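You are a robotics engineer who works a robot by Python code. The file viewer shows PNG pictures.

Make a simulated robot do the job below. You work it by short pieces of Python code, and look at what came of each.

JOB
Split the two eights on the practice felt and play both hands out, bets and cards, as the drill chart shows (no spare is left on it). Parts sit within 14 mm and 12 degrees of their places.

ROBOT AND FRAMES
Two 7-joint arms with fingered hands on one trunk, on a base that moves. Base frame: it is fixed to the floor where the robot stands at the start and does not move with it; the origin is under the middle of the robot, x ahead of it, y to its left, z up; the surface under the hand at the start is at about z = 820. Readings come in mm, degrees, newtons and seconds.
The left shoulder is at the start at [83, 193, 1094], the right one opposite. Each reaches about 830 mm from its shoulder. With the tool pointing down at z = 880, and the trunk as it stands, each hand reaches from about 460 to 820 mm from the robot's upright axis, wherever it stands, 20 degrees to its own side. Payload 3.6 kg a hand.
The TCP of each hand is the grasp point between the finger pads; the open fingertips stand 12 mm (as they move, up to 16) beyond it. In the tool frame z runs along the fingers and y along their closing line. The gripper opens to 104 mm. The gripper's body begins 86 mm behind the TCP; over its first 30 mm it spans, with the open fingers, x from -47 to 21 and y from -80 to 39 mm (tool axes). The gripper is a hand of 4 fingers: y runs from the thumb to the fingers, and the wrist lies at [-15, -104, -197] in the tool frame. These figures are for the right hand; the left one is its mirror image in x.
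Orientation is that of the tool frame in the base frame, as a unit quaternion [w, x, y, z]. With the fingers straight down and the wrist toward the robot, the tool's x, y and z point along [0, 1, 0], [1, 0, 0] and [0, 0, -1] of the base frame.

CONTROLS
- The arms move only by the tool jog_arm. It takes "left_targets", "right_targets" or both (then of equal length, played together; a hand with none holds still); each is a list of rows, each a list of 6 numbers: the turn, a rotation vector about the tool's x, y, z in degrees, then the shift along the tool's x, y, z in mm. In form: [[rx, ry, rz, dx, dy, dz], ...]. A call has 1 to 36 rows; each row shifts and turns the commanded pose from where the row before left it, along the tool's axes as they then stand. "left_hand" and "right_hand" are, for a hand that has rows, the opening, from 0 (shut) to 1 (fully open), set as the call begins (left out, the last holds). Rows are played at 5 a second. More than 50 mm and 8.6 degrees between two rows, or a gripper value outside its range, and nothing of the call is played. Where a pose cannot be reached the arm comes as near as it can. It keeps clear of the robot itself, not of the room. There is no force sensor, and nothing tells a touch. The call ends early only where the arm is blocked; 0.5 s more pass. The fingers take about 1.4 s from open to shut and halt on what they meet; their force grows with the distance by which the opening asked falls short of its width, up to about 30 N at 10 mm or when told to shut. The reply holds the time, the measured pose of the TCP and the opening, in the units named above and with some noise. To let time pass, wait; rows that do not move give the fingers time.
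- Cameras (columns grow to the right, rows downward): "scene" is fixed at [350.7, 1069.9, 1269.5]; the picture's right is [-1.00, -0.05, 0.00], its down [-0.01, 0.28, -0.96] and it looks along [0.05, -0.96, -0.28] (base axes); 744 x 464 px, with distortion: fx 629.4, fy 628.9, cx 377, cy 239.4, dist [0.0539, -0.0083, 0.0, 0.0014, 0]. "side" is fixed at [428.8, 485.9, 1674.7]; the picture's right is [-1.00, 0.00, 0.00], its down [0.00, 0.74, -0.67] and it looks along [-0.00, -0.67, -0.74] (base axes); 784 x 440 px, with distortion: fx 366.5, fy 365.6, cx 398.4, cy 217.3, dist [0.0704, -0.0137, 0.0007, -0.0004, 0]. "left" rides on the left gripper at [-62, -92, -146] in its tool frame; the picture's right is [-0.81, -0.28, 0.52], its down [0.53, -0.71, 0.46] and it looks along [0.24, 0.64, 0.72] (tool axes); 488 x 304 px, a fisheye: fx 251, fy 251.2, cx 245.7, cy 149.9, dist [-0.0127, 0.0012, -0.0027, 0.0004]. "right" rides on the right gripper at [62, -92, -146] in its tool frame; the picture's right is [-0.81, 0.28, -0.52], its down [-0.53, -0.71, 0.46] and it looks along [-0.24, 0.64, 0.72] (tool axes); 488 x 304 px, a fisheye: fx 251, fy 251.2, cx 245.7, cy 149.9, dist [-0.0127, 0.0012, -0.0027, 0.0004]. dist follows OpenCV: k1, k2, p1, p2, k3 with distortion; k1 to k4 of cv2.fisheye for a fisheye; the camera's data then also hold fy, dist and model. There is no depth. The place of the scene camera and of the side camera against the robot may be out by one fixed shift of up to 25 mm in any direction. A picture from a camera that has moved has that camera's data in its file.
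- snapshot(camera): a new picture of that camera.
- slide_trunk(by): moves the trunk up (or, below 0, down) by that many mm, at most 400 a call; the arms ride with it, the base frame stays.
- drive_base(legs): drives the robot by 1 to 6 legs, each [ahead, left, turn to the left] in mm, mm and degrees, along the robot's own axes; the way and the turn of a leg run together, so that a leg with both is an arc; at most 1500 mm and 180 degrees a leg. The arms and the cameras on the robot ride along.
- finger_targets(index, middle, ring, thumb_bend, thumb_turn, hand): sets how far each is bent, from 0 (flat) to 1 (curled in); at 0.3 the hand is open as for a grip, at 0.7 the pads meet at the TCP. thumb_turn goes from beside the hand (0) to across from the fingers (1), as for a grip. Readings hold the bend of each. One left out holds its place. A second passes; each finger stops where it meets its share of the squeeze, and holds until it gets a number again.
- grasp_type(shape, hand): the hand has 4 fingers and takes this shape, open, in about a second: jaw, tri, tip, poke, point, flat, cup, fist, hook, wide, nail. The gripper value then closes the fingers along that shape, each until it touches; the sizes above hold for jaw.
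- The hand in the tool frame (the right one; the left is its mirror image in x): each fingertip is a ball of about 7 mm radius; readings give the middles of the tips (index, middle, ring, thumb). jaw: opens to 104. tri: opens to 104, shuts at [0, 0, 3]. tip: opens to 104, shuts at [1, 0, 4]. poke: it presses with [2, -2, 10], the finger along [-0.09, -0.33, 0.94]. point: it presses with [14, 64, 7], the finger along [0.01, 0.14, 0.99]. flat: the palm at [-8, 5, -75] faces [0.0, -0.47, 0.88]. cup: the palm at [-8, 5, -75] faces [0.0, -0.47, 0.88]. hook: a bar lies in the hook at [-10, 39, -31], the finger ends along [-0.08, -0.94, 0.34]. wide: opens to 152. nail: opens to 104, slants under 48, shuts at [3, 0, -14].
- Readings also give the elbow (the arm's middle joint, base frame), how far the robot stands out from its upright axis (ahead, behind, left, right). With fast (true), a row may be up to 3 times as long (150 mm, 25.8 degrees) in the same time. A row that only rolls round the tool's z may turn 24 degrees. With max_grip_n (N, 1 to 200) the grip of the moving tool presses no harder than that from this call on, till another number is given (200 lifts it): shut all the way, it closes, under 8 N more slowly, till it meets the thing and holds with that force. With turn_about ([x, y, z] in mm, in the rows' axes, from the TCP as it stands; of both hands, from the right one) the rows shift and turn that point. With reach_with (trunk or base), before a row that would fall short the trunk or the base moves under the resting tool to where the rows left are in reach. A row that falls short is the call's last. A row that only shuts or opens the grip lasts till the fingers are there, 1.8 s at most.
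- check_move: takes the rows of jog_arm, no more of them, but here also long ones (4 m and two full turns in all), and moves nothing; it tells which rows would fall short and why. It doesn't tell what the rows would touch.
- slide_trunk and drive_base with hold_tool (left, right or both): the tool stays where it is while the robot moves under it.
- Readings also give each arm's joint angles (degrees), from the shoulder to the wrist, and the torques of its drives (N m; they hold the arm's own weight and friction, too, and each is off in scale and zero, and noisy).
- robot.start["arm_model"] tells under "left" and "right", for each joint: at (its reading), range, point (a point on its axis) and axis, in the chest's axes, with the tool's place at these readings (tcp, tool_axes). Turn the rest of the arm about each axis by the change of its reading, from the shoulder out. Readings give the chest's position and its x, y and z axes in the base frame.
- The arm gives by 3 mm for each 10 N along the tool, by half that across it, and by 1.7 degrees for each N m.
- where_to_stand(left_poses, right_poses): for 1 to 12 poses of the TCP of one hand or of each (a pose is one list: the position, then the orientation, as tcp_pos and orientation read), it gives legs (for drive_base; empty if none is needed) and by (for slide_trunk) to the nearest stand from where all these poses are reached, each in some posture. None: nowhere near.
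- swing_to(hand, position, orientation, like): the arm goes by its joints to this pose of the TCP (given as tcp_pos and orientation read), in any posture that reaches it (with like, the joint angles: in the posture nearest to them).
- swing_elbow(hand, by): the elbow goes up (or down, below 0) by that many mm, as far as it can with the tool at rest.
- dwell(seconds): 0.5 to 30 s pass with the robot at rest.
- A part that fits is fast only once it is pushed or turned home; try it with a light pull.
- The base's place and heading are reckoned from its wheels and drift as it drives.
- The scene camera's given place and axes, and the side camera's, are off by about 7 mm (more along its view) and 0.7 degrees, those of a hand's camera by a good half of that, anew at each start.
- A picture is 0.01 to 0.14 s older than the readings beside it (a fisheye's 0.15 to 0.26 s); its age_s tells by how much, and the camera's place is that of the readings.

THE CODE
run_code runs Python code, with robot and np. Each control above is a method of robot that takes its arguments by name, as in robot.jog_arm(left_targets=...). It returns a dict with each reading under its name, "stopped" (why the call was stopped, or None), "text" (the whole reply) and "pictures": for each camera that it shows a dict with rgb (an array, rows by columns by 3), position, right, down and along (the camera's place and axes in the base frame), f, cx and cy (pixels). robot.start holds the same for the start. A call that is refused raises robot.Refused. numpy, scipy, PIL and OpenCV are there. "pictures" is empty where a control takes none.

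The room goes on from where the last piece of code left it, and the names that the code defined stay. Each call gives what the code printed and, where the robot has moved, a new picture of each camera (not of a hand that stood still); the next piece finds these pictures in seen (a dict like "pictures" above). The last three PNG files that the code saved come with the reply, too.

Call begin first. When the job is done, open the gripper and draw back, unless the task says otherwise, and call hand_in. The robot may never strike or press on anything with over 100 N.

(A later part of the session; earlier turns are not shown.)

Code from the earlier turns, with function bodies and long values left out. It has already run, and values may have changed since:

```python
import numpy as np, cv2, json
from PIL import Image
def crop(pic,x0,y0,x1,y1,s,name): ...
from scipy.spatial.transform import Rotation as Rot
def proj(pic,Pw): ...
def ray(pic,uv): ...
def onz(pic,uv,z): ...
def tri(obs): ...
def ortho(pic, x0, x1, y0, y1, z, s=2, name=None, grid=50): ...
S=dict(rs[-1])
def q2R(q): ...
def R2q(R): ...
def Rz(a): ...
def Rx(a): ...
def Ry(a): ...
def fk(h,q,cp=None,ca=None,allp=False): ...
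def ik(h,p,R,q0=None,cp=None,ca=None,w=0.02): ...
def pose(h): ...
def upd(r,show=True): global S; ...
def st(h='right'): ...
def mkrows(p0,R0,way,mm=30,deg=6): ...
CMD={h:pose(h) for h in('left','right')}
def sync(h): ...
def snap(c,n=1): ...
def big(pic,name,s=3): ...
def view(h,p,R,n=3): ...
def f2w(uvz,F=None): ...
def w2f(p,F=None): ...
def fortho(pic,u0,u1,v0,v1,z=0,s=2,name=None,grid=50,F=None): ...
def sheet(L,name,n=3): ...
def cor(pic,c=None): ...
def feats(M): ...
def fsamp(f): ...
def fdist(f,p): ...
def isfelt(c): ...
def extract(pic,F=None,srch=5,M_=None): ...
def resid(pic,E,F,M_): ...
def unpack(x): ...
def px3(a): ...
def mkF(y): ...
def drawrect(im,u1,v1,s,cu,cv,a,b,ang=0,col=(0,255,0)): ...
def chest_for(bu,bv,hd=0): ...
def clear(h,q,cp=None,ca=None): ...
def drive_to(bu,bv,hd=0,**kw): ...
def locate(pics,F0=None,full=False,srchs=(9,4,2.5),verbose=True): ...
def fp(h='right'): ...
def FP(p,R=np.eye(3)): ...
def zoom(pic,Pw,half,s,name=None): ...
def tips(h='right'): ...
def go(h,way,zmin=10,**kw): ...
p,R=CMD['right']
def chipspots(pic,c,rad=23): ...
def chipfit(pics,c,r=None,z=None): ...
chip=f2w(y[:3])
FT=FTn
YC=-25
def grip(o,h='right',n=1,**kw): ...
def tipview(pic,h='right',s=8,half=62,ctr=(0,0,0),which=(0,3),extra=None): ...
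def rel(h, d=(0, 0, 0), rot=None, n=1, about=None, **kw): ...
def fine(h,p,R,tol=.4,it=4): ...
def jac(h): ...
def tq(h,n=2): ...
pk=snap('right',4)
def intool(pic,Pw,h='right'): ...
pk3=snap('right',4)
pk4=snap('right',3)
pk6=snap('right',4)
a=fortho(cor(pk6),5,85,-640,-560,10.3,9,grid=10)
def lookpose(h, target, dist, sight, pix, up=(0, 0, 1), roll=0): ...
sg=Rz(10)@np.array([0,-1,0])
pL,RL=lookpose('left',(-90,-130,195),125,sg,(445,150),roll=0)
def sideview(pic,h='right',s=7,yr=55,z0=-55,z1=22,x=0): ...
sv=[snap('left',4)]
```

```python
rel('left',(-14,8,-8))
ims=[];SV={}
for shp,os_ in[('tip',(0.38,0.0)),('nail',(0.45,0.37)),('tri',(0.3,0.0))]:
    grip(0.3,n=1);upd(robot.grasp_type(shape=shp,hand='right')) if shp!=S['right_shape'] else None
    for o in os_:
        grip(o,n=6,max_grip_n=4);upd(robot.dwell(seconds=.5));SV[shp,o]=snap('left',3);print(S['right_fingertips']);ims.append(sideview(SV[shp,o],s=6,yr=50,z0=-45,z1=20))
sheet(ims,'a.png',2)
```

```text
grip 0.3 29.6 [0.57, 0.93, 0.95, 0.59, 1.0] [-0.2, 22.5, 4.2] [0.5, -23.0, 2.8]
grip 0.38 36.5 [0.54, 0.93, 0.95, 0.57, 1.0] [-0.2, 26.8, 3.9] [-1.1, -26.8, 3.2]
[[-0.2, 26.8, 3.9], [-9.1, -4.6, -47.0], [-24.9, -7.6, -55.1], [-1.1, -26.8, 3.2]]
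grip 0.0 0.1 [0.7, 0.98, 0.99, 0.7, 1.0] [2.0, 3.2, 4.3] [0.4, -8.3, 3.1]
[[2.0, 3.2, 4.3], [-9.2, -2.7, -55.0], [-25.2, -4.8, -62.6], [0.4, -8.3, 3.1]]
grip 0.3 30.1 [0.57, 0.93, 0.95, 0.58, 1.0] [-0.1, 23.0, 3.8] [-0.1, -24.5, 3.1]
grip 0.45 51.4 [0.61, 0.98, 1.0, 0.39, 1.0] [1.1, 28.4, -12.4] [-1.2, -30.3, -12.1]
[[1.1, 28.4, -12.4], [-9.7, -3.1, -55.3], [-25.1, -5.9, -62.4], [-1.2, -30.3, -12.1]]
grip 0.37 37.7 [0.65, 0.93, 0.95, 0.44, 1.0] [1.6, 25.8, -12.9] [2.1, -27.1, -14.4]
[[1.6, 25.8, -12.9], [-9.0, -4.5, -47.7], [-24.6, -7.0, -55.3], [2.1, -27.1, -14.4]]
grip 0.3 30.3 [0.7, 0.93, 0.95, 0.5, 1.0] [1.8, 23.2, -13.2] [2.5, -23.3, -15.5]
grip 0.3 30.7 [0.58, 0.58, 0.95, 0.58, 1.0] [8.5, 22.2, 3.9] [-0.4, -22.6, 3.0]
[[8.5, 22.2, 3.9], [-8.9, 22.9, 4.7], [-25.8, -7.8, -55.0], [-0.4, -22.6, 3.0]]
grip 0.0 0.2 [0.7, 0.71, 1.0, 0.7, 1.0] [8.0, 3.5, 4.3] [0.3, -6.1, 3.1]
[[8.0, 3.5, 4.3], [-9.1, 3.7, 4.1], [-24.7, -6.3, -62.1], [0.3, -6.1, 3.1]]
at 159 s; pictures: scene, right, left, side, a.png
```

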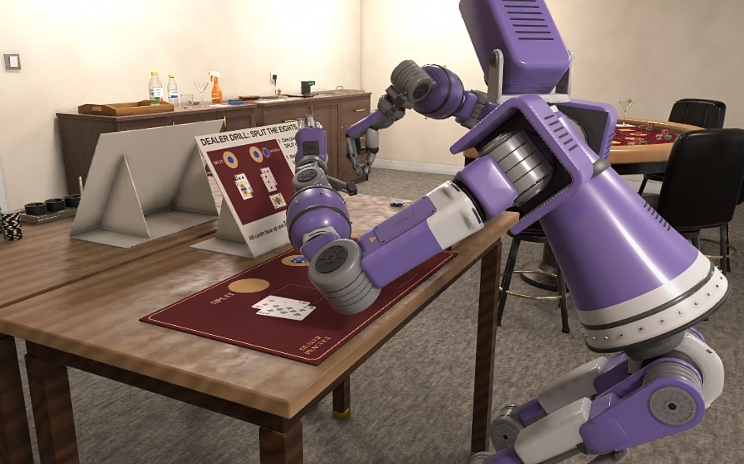

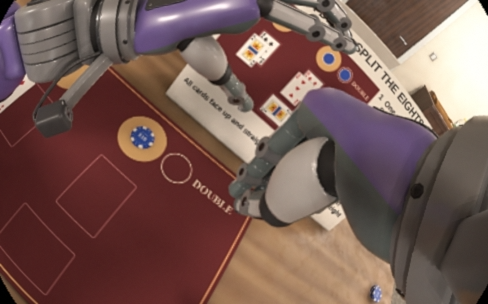

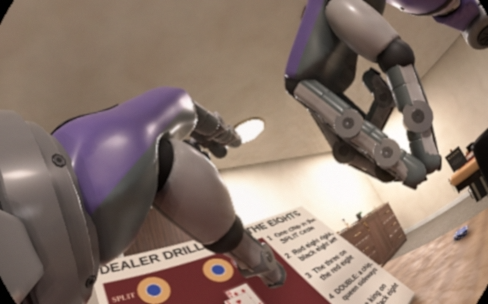

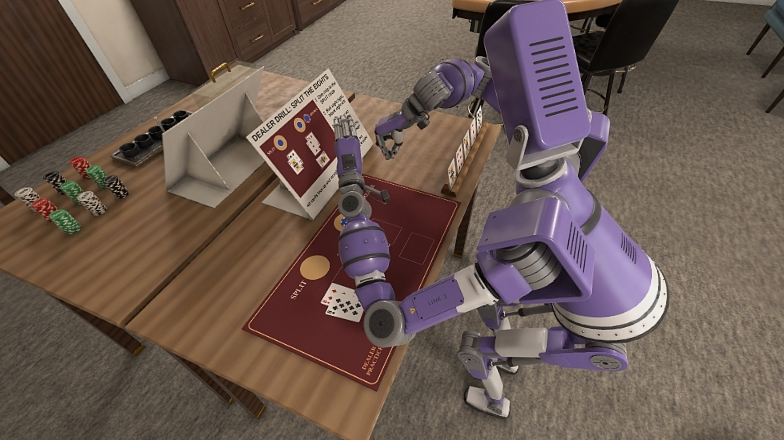

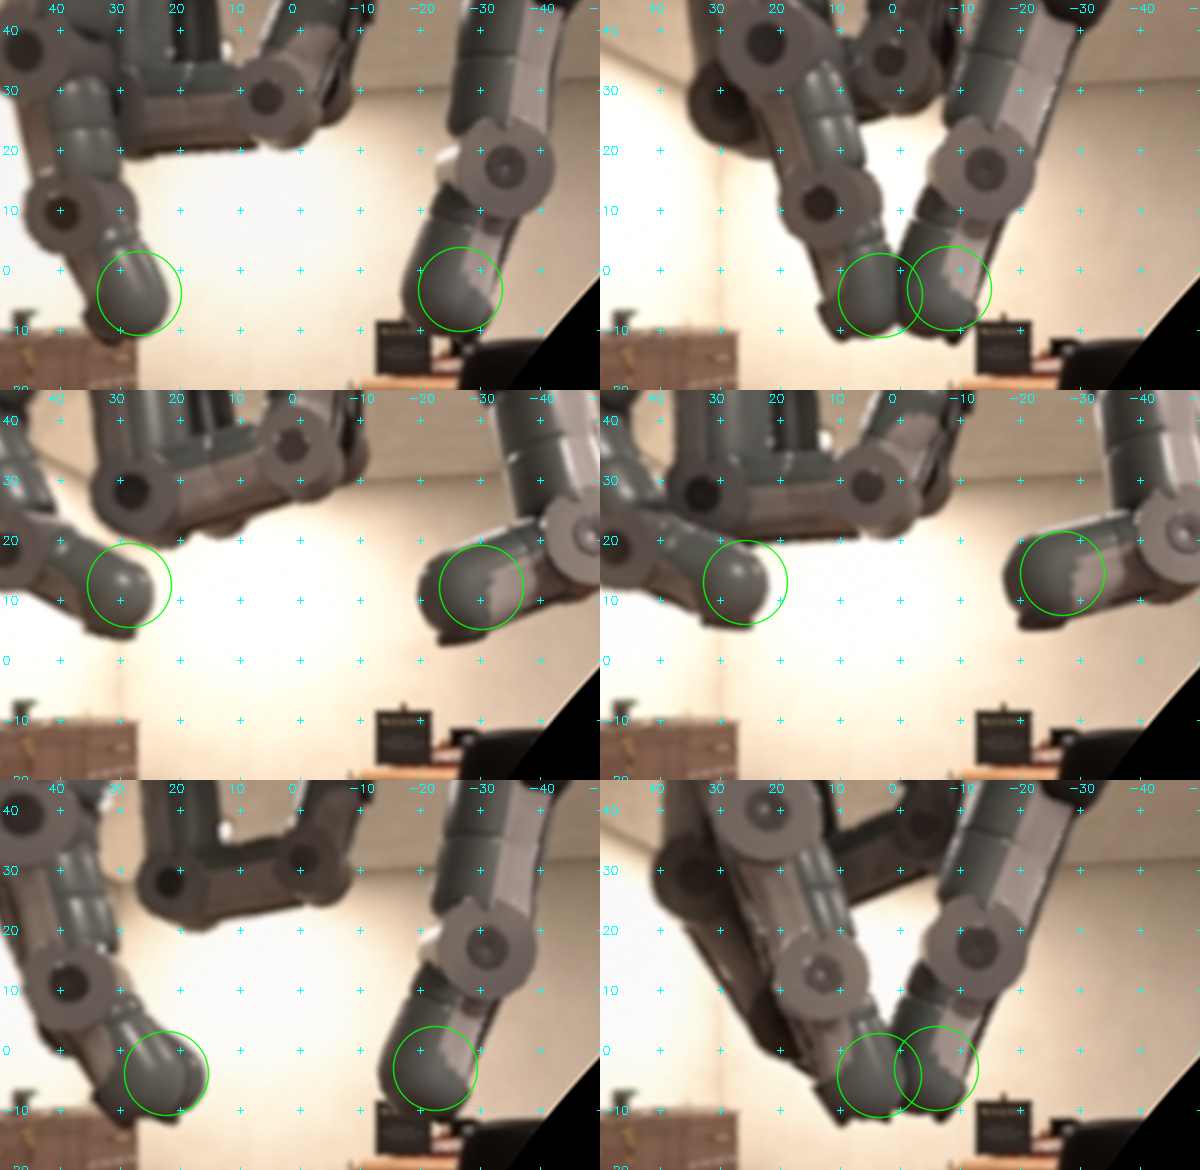

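```python
grip(0.5,n=3)
rel('right',Rz(10)@np.array([-45,0,0]),n=3)
ims=[]
def sideview2(pic,y0,y1,z0,z1,h='right',s=4,x=0):
    Sx=pic['S'];p=np.array(Sx[h+'_tcp_pos']);R=q2R(Sx[h+'_orientation'])
    F=dict(o=p+R[:,0]*x,R=np.c_[-R[:,2],R[:,1],R[:,0]])
    im=fortho(cor(pic),-z1,-z0,y0,y1,0,s,grid=20,F=F)
    for t in Sx[h+'_fingertips']: cv2.circle(im,(int((y1-t[1])*s),int((-z0+t[2])*s)),7*s,(0,255,0),1,cv2.LINE_AA)
    return im
for shp in('point','poke'):
    upd(robot.grasp_type(shape=shp,hand='right'));upd(robot.dwell(seconds=1));print(shp,S['right_bend'],S['right_fingertips']);SV[shp]=snap('left',3);ims.append(sideview2(SV[shp],-60,100,-100,25,x=8));ims.append(cv2.resize(snap('right')['rgb'],(640,500)))
sheet(ims,'a.png',2)
```

```text
grip 0.5 51.7 [0.5, 0.5, 0.95, 0.51, 1.0] [6.9, 33.2, 3.4] [0.4, -33.4, 3.2]
point [0.29, 1.0, 1.0, 0.99, 0.87] [[14.5, 62.5, -0.2], [-10.4, -6.7, -57.7], [-25.6, -10.4, -63.6], [17.7, 31.0, -26.6]]
poke [0.71, 0.93, 0.95, 1.0, 1.0] [[1.9, 0.0, 3.3], [-9.3, -4.4, -47.1], [-24.7, -7.4, -54.9], [6.0, -2.8, -40.3]]
at 167 s; pictures: scene, right, side, a.png
```

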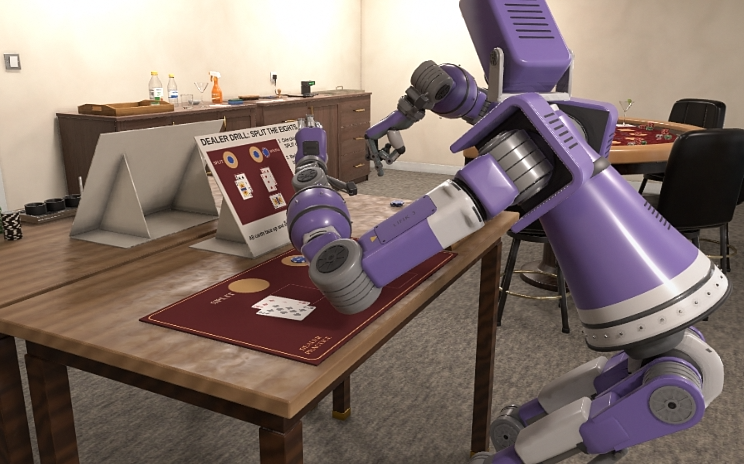

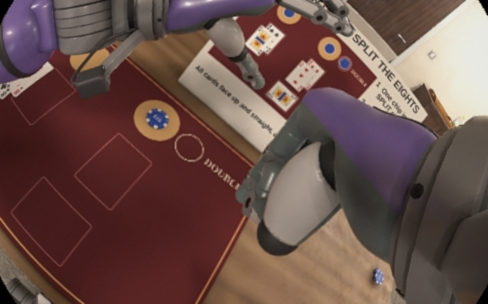

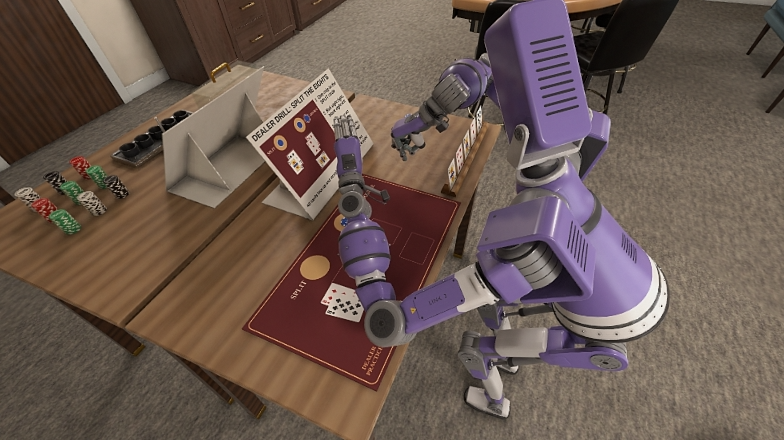

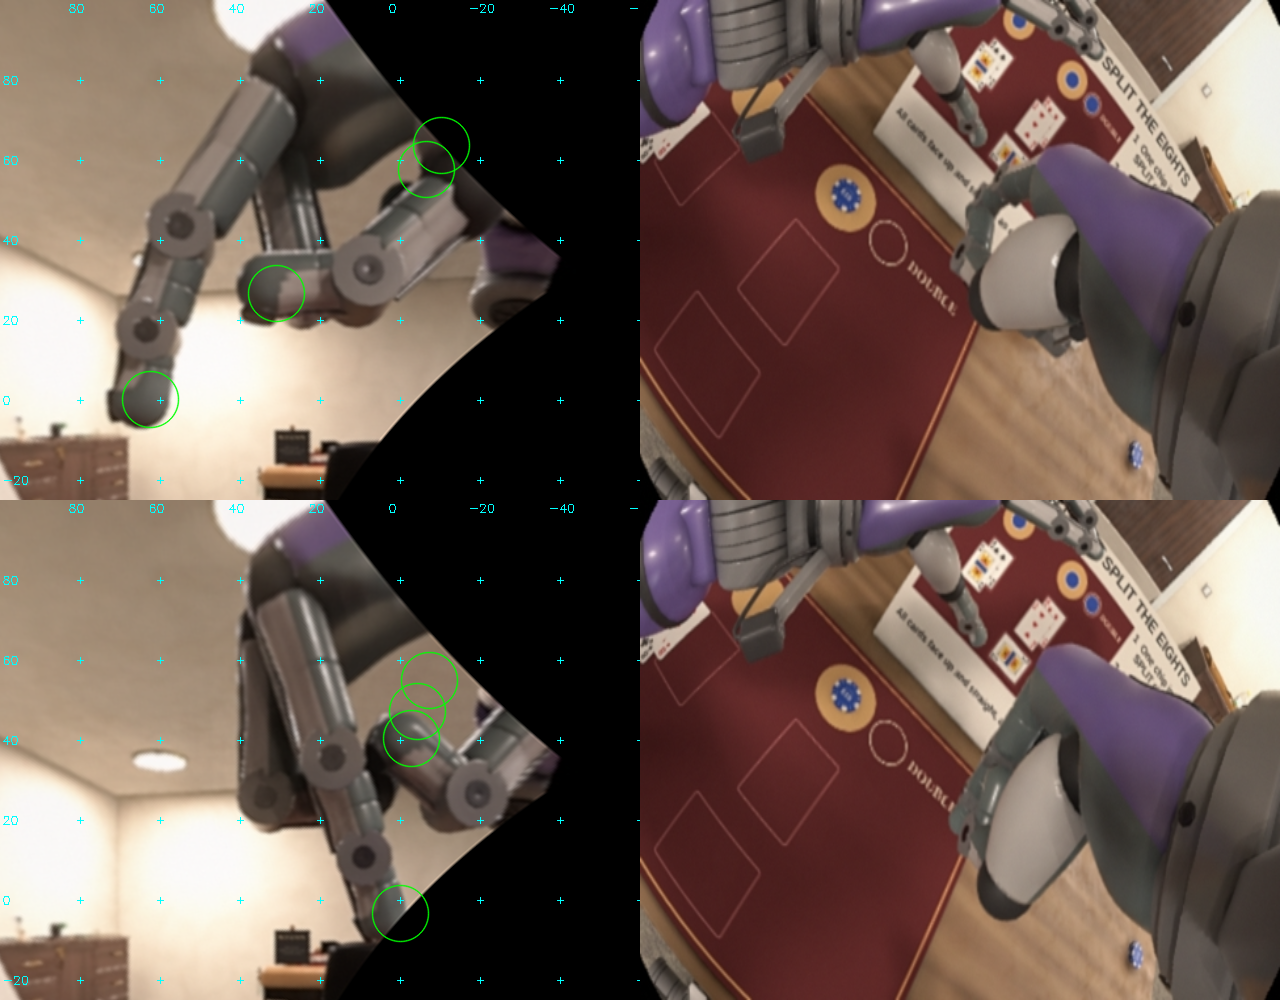

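```python
ims=[]
upd(robot.grasp_type(shape='jaw',hand='right'))
for b in(0.3,0.2):
    upd(robot.finger_targets(index=b,middle=b,ring=b,thumb_bend=1.0,hand='right'));upd(robot.dwell(seconds=1.5));print(b,S['right_bend'],S['right_fingertips']);SV['f',b]=snap('left',3);ims.append(sideview2(SV['f',b],-60,100,-100,25,x=6));ims.append(cv2.resize(snap('right')['rgb'],(640,500)))
sheet(ims,'a.png',2)
```

```text
0.3 [0.3, 0.3, 0.3, 0.71, 0.98] [[6.0, 58.0, 2.3], [-11.1, 58.6, 3.9], [-28.3, 58.5, 0.1], [6.7, -3.2, -0.1]]
0.2 [0.34, 0.22, 0.2, 1.0, 0.95] [[6.0, 54.6, 4.8], [-11.5, 71.7, 1.5], [-30.0, 72.7, -4.5], [-3.5, 24.2, -15.1]]
at 173 s; pictures: scene, right, side, a.png
```

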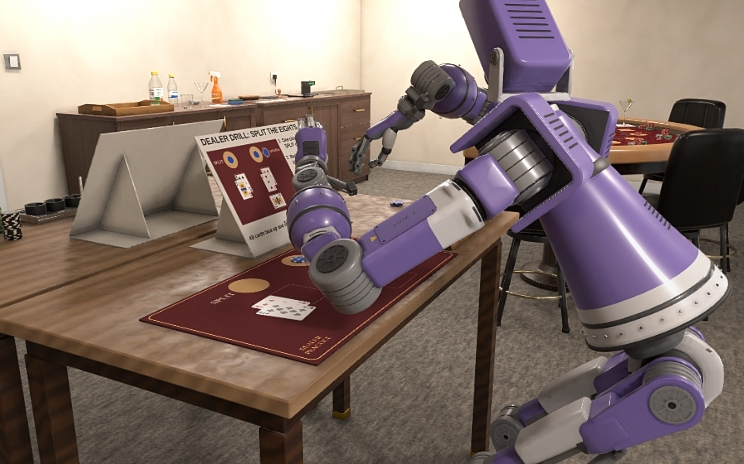

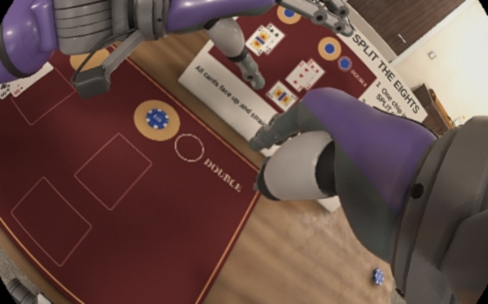

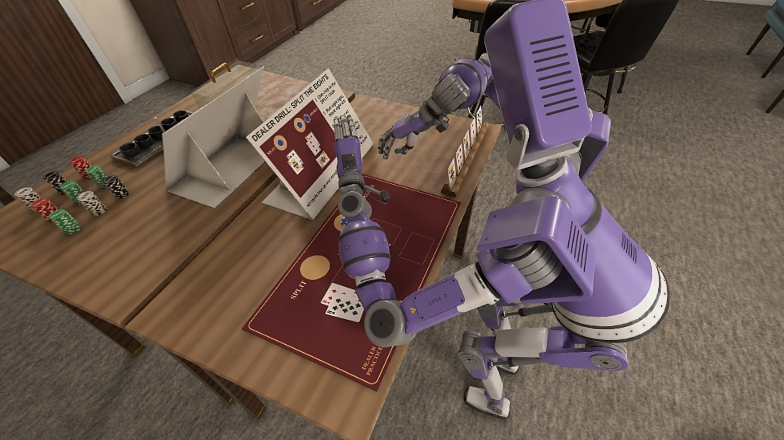

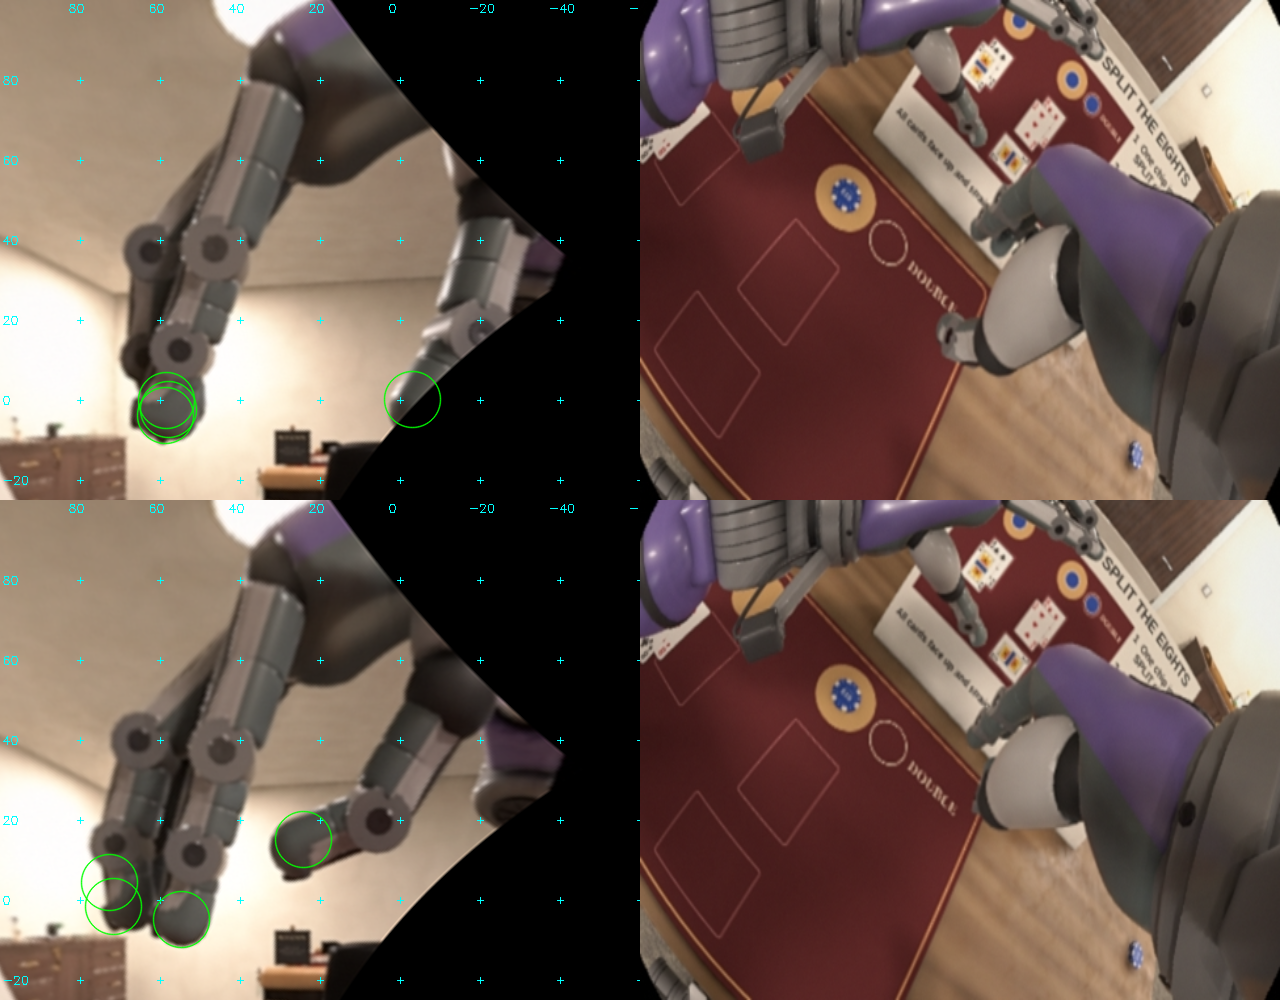

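```python
ims=[]
for kw in(dict(thumb_bend=0.0),dict(thumb_bend=0.3,thumb_turn=0.5),dict(thumb_bend=0.3,thumb_turn=0.0)):
    upd(robot.grasp_type(shape='jaw',hand='right'));upd(robot.dwell(seconds=1))
    upd(robot.finger_targets(hand='right',**kw));upd(robot.dwell(seconds=1.5));print(kw,S['right_bend'],S['right_fingertips']);ims.append(snap('left')['rgb']);ims.append(snap('right')['rgb'])
sheet(ims,'a.png',2)
```

```text
{'thumb_bend': 0.0} [0.32, 0.3, 0.3, 0.04, 0.98] [[5.6, 53.9, 4.3], [-11.2, 58.7, 3.8], [-28.5, 58.9, 0.3], [-1.3, -76.7, -6.4]]
{'thumb_bend': 0.3, 'thumb_turn': 0.5} [0.32, 0.3, 0.3, 0.3, 0.92] [[6.4, 55.5, 3.3], [-11.2, 58.7, 3.8], [-28.5, 58.9, 0.3], [9.3, -59.4, 1.3]]
{'thumb_bend': 0.3, 'thumb_turn': 0.0} [0.32, 0.3, 0.3, 0.3, 0.93] [[5.9, 55.8, 4.6], [-11.2, 58.7, 3.8], [-28.5, 58.9, 0.3], [10.3, -59.9, 2.3]]
at 187 s; pictures: scene, right, side, a.png
```

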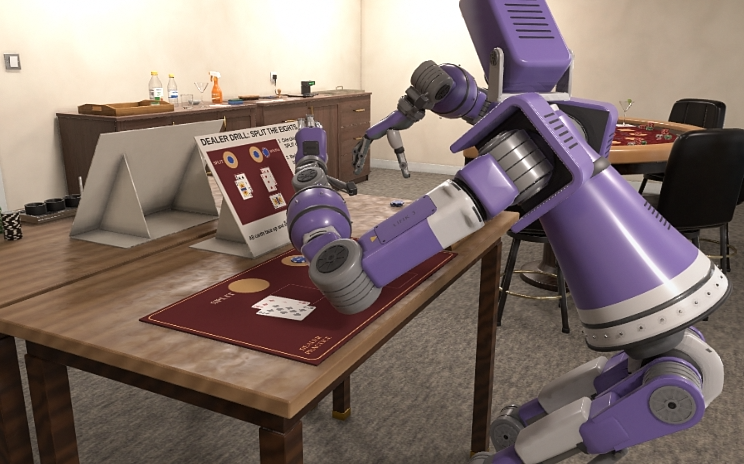

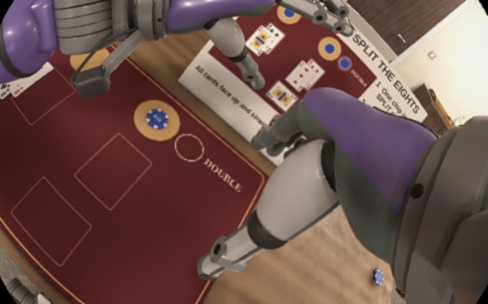

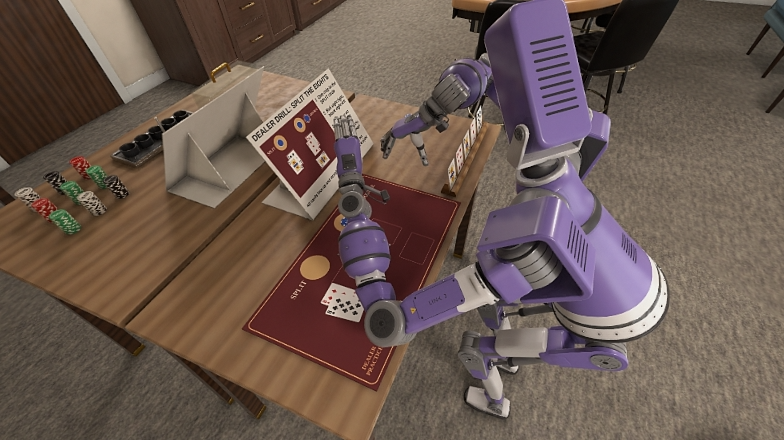

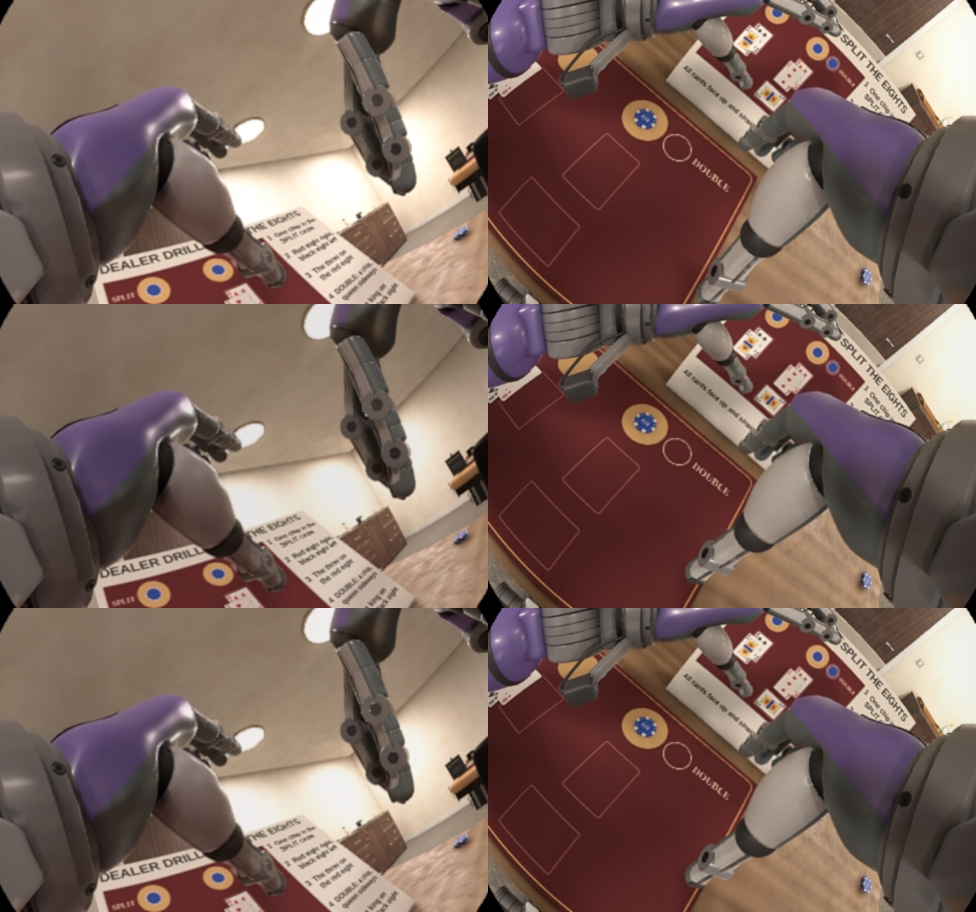

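```python
go('left',(pL+FT['R']@np.array([-20,140,30]),RL))
go('left',FP((-170,330,200),Rz(-10)));print(clear('left',S['left_joint angles']))
upd(robot.jog_arm(right_targets=[[0]*6],right_hand=1.0,max_grip_n=200))
upd(robot.grasp_type(shape='tip',hand='right'));grip(1.0,n=2)
YC=-45
go('right',[FP((-60,-420,190),Rz(-10)),FP((10,-560,110),Rz(YC))])
R=FP((0,0,0),Rz(YC))[1];ti=np.array(S['right_fingertips'][0])
go('right',(f2w((25,-610,55))-R@ti,R),mm=15);upd(robot.dwell(seconds=.7))
pk=snap('right',4);print(chipfit([pk],f2w((37,-597.3,10.3)),r=16.95));print(chipfit([pk],f2w((37,-597.3,10.3)),z=10.3))
fortho(cor(pk),5,85,-640,-560,10.3,9,'a.png',grid=10);
```

```text
left err [ 0.8  0.4 -2.2] [-0.1  0.   0. ] open 103.8 q [80.1, 51.9, -40.6, 105.3, -7.9, 15.8, 82.2]
CHECK: left hand would fall short: row 9, 10, 11, 12, 13, 14, 15 (row 9: joint 6, 7 at its end (1 is at the shoulder); short by 12.0 mm and 3.0 degrees; another posture of the arm reaches the last pose; with reach_with the robot looks for a place from which the rows are in reach)
left fingertips at the last pose, as now bent (base frame): [[597.0, 79.0, 1018.0], [607.0, 93.0, 1017.0], [617.0, 106.0, 1021.0], [503.0, 150.0, 1019.0]]
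Traceback (most recent call last):
  File "code33", line 3, in <module>
    go('left',FP((-170,330,200),Rz(-10)));print(clear('left',S['left_joint angles']))
    ~~^^^^^^^^^^^^^^^^^^^^^^^^^^^^^^^^^^^
  File "code20", line 11, in go
    return _go(h,way,**kw)
  File "code6", line 11, in go
    print('CHECK:',c['text']); raise Exception('not in reach')
                               ^^^^^^^^^^^^^^^^^^^^^^^^^^^^^^^
Exception: not in reach
at 188 s; pictures: scene, left, side
```

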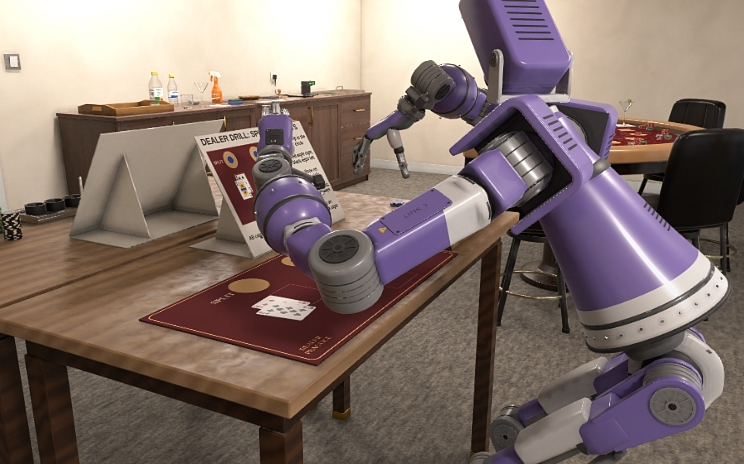

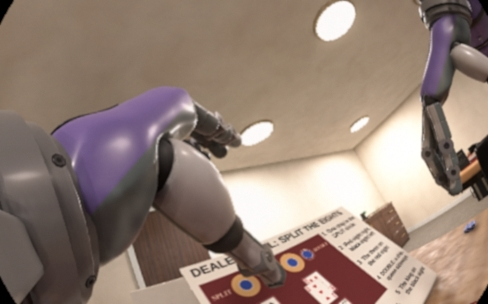

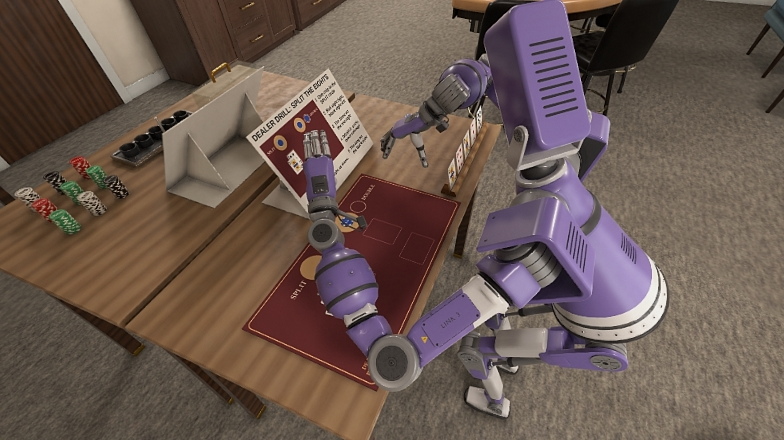

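```python
def swing(h,p,R,like,do=True,zmin=90):
    q0=np.array(S[h+'_joint angles']);q1,e=ik(h,p,R,like);print(q1,e);ok=e<1
    for a in np.linspace(0,1,7):
        pp,RR,pts,_=fk(h,q0+(q1-q0)*a,allp=True);t=w2f(np.array(S[h+'_fingertips'])@RR.T+pp)
        print(w2f(pp).round(),'tips z',t[:,2].min().round(),'u',t[:,0].max().round(),'elb',w2f(pts[3]).round(),'wr',w2f(pts[5]).round())
        ok&=t[:,2].min()>zmin and w2f(pts[3])[2]>110 and t[:,0].max()<110
    if do and ok:
        upd(robot.swing_to(hand=h,position=[float(a) for a in p],orientation=R2q(R),like=[float(a) for a in q1]));CMD[h]=(np.array(p,float),R);st(h);print((pose(h)[0]-p).round(1))
    return ok
swing('left',*FP((-170,330,200),Rz(-10)),[125,70,-73,125,75,-85,45])
```

```text
[130.8  98.2 -71.4 121.7  93.7 -77.   15.2] 0.0
[ 11.  34. 273.] tips z 216.0 u 44.0 elb [-334.  374.  148.] wr [-101.  222.  227.]
[ 43.  88. 305.] tips z 249.0 u 78.0 elb [-344.  399.  190.] wr [-114.  243.  271.]
[ 58. 153. 312.] tips z 259.0 u 96.0 elb [-366.  420.  227.] wr [-135.  267.  311.]
[ 45. 221. 297.] tips z 250.0 u 90.0 elb [-397.  436.  257.] wr [-162.  291.  344.]
[  0. 280. 266.] tips z 231.0 u 53.0 elb [-435.  447.  276.] wr [-194.  316.  370.]
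[-74. 318. 230.] tips z 211.0 u -15.0 elb [-477.  453.  284.] wr [-231.  340.  388.]
[-170.  330.  200.] tips z 196.0 u -106.0 elb [-519.  453.  280.] wr [-271.  363.  397.]
left t 191.2 p [ 551.9  116.  1022. ] z [-0.004 -0.002 -1.   ] y [ 0.825 -0.566 -0.002] open 103.9 q [114.7, 98.9, -54.9, 121.1, 96.2, -75.9, 15.0] elb [284.4, 371.7, 1101.7]
[-0.8 -0.9  0.3]
at 191 s; pictures: scene, left, side
```

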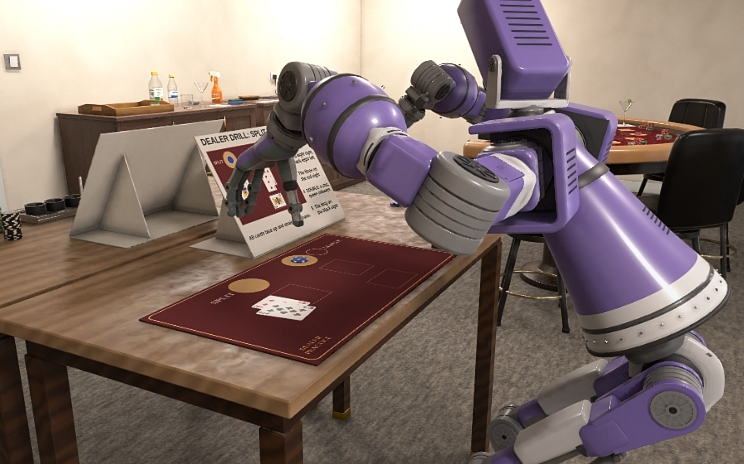

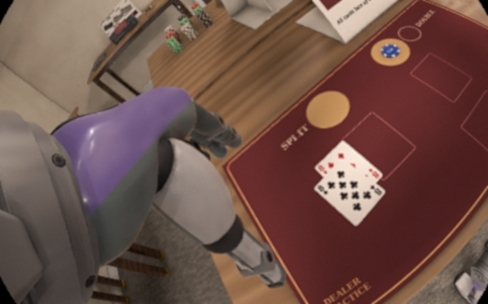

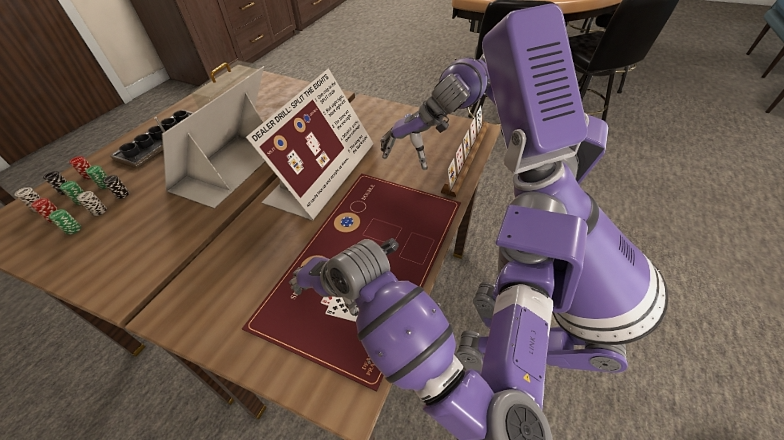

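```python
upd(robot.jog_arm(right_targets=[[0]*6],right_hand=1.0,max_grip_n=200))
upd(robot.grasp_type(shape='tip',hand='right'));grip(1.0,n=2)
YC=-45
go('right',[FP((-60,-420,190),Rz(-10)),FP((10,-560,110),Rz(YC))])
R=FP((0,0,0),Rz(YC))[1];ti=np.array(S['right_fingertips'][0])
go('right',(f2w((25,-610,55))-R@ti,R),mm=15);upd(robot.dwell(seconds=.7))
pk=snap('right',4);print(chipfit([pk],f2w((37,-597.3,10.3)),r=16.95));print(chipfit([pk],f2w((37,-597.3,10.3)),z=10.3))
fortho(cor(pk),5,85,-640,-560,10.3,9,'a.png',grid=10);
```

```text
grip 1.0 97.6 [0.3, 0.93, 0.95, 0.35, 0.97] [0.2, 58.7, 2.1] [-0.3, -58.9, 1.3]
right err [ 2.2 -0.9 -0.4] [0.  0.1 0.1] open 97.6 q [118.7, 68.0, -77.1, 79.3, 56.0, -77.5, 56.9]
right err [ 2.5 -3.   2.7] [-0.2  0.1  0.1] open 97.6 q [111.7, 73.7, -78.1, 85.8, 54.5, -71.3, 61.8]
(array([ 3.74710106e+01, -5.96542886e+02,  1.08439273e+01, -4.08971688e-01,
        1.69500000e+01]), [7], np.float64(2.12))
(array([ 3.76710651e+01, -5.96928518e+02,  1.03000000e+01, -4.08971692e-01,
        1.69967742e+01]), [7], np.float64(2.12))
at 200 s; pictures: scene, right, side, a.png
```

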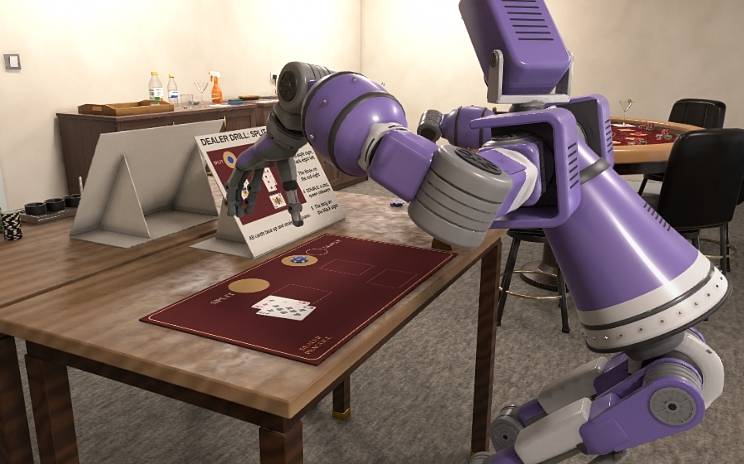

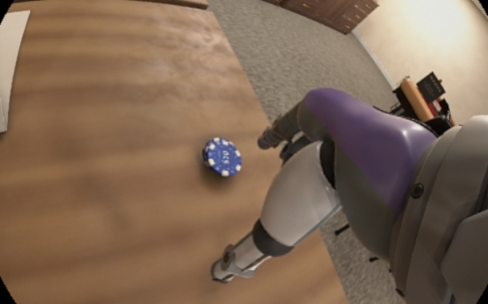

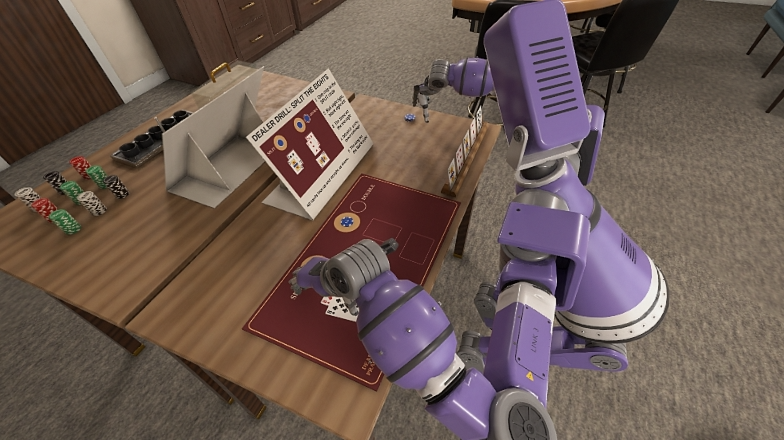

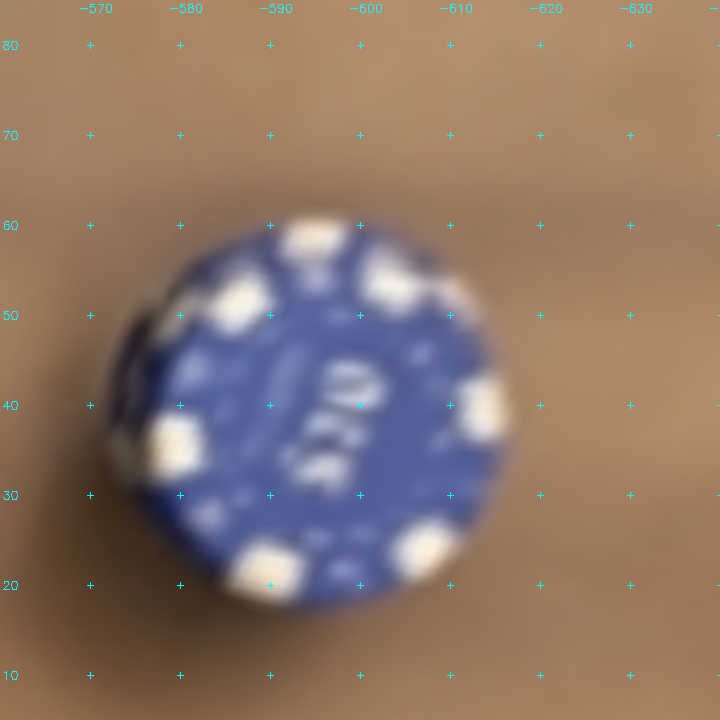

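```python
def tipF(h='right',i=0): return tips(h)[i]
def touch(h,thr=1.0,step=.5,maxd=12,verbose=True,pre=2):
    # lower until the drives show about thr newtons of support
    for i in range(pre): rel(h,(0,0,-step))
    t0=tq(h,2);J=jac(h)[:,2]*np.array([1,.3,1,.3,1,1,1]);J0=jac(h)[:,2];log=[]
    for i in range(int(maxd/step)):
        rel(h,(0,0,-step));t=np.array(S[h+'_joint torques']);F=-(J@(t-t0))/(J@J0)
        if F>thr*.7: t=tq(h,2);F=-(J@(t-t0))/(J@J0)
        log.append((round(float(w2f(CMD[h][0])[2]),1),round(float(fp(h)[0][2]),1),round(float(F),1)))
        if F>thr: break
    else: print('NO CONTACT')
    if verbose: print(log)
    TB[h]=(t0,J,J0)
    return F
TB={}
def force(h):
    t0,J,J0=TB[h];return round(float(-(J@(np.array(S[h+'_joint torques'])-t0))/(J@J0)),1)
d=np.array([38.5,-594.5,24])-tipF();rel('right',(d[0],d[1],0),n=2);rel('right',(0,0,d[2]),n=4);upd(robot.dwell(seconds=.5));print(tips()[[0,3]].round(1))
touch('right',1.0,maxd=9);print(tips()[[0,3]].round(1))
pa=snap('right',3)
```

```text
[[  36.4 -593.5   23. ]
 [ -47.3 -510.9   23.7]]
[(21.7, 23.0, 0.5), (21.2, 22.5, 0.4), (20.7, 22.4, 0.1), (20.2, 22.4, -0.1), (19.7, 20.9, 0.6), (19.2, 21.5, 0.5), (18.7, 21.4, 0.1), (18.2, 20.0, 0.6), (17.7, 20.0, 0.4), (17.2, 18.9, 0.8), (16.7, 21.0, 5.1)]
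[[  28.8 -583.4   16.4]
 [ -47.2 -509.5   19. ]]
at 214 s; pictures: scene, right, side
```

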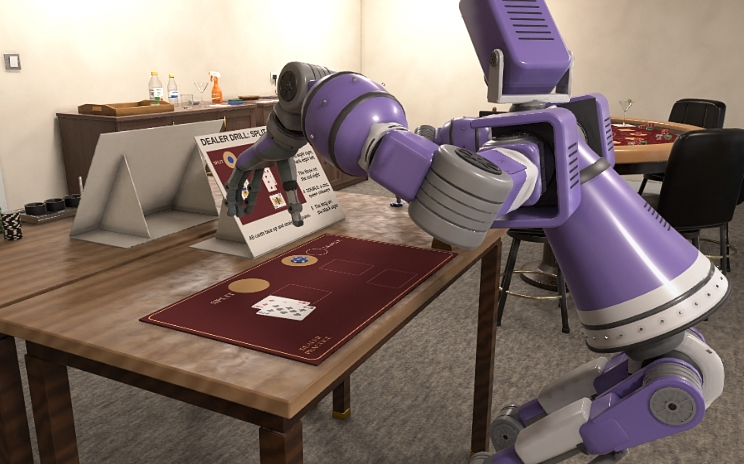

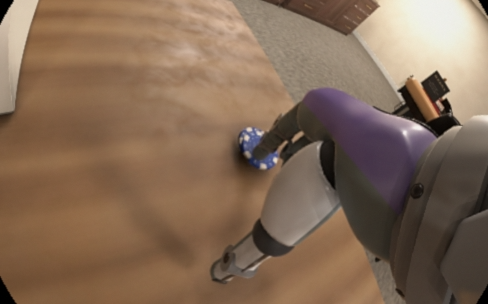

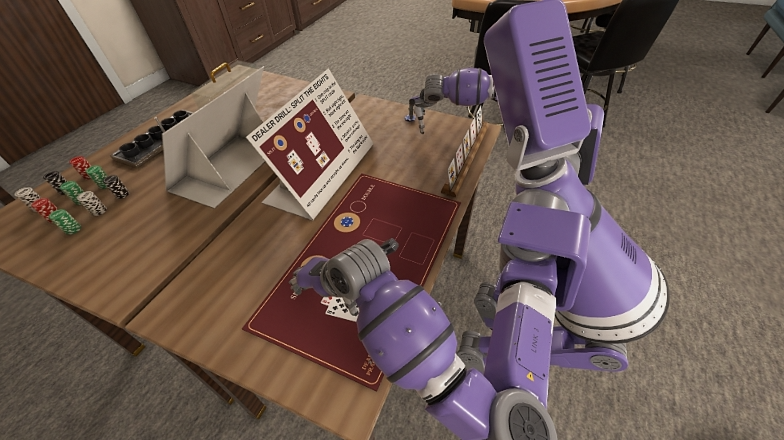

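```python
print(S['right_fingertips'],S['right_bend'],S['right_opening'],force('right'))
Image.fromarray(np.hstack([fortho(cor(pa),5,85,-640,-560,10.3,9,grid=10),tipview(pa,ctr=(0,45,0),half=45,s=8)])).save('a.png')
```

```text
[[1.0, 47.0, 5.1], [-8.5, -4.4, -46.5], [-25.0, -7.0, -54.7], [-0.3, -58.9, 1.3]] [0.38, 0.93, 0.95, 0.35, 0.97] 88.2 5.3
at 214 s; pictures: a.png
```

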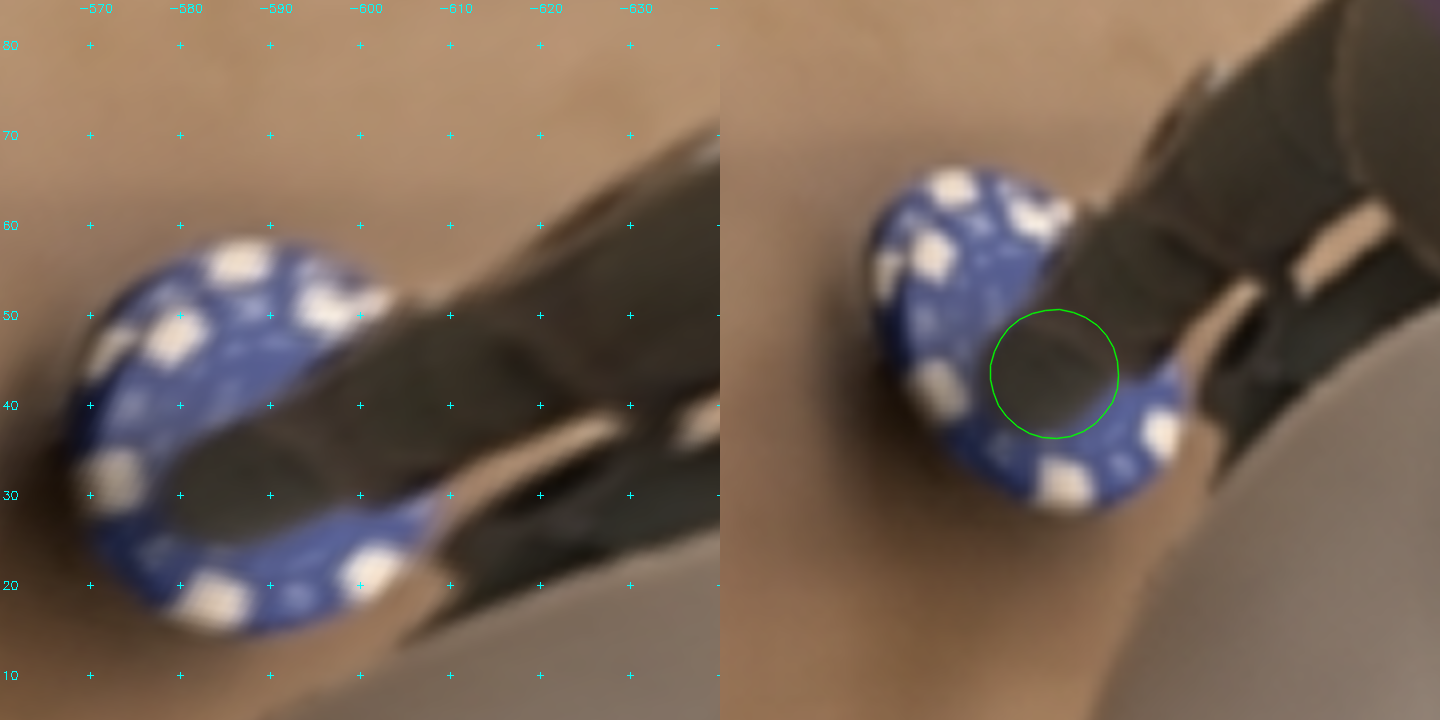

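```python
rel('right',(0,0,15));print(S['right_fingertips'],S['right_bend'],S['right_opening'])
rel('right',(-15,-20,15),n=2);upd(robot.dwell(seconds=.7));print(S['right_fingertips'],S['right_bend'],S['right_opening'])
pk=snap('right',4)
Image.fromarray(np.hstack([fortho(cor(pk),5,85,-635,-555,10.3,9,grid=10),zoom(pk,f2w((36,-590,8)),30,12)[0]])).save('a.png')
```

```text
[[-0.3, 56.8, 1.3], [-8.5, -4.4, -46.5], [-25.0, -7.0, -54.7], [-0.3, -58.9, 1.3]] [0.32, 0.93, 0.95, 0.35, 0.97] 90.2
[[0.2, 58.0, 1.4], [-8.5, -4.4, -46.5], [-25.0, -7.0, -54.7], [-0.3, -58.9, 1.3]] [0.31, 0.93, 0.95, 0.35, 0.97] 90.9
at 219 s; pictures: scene, right, side, a.png
```

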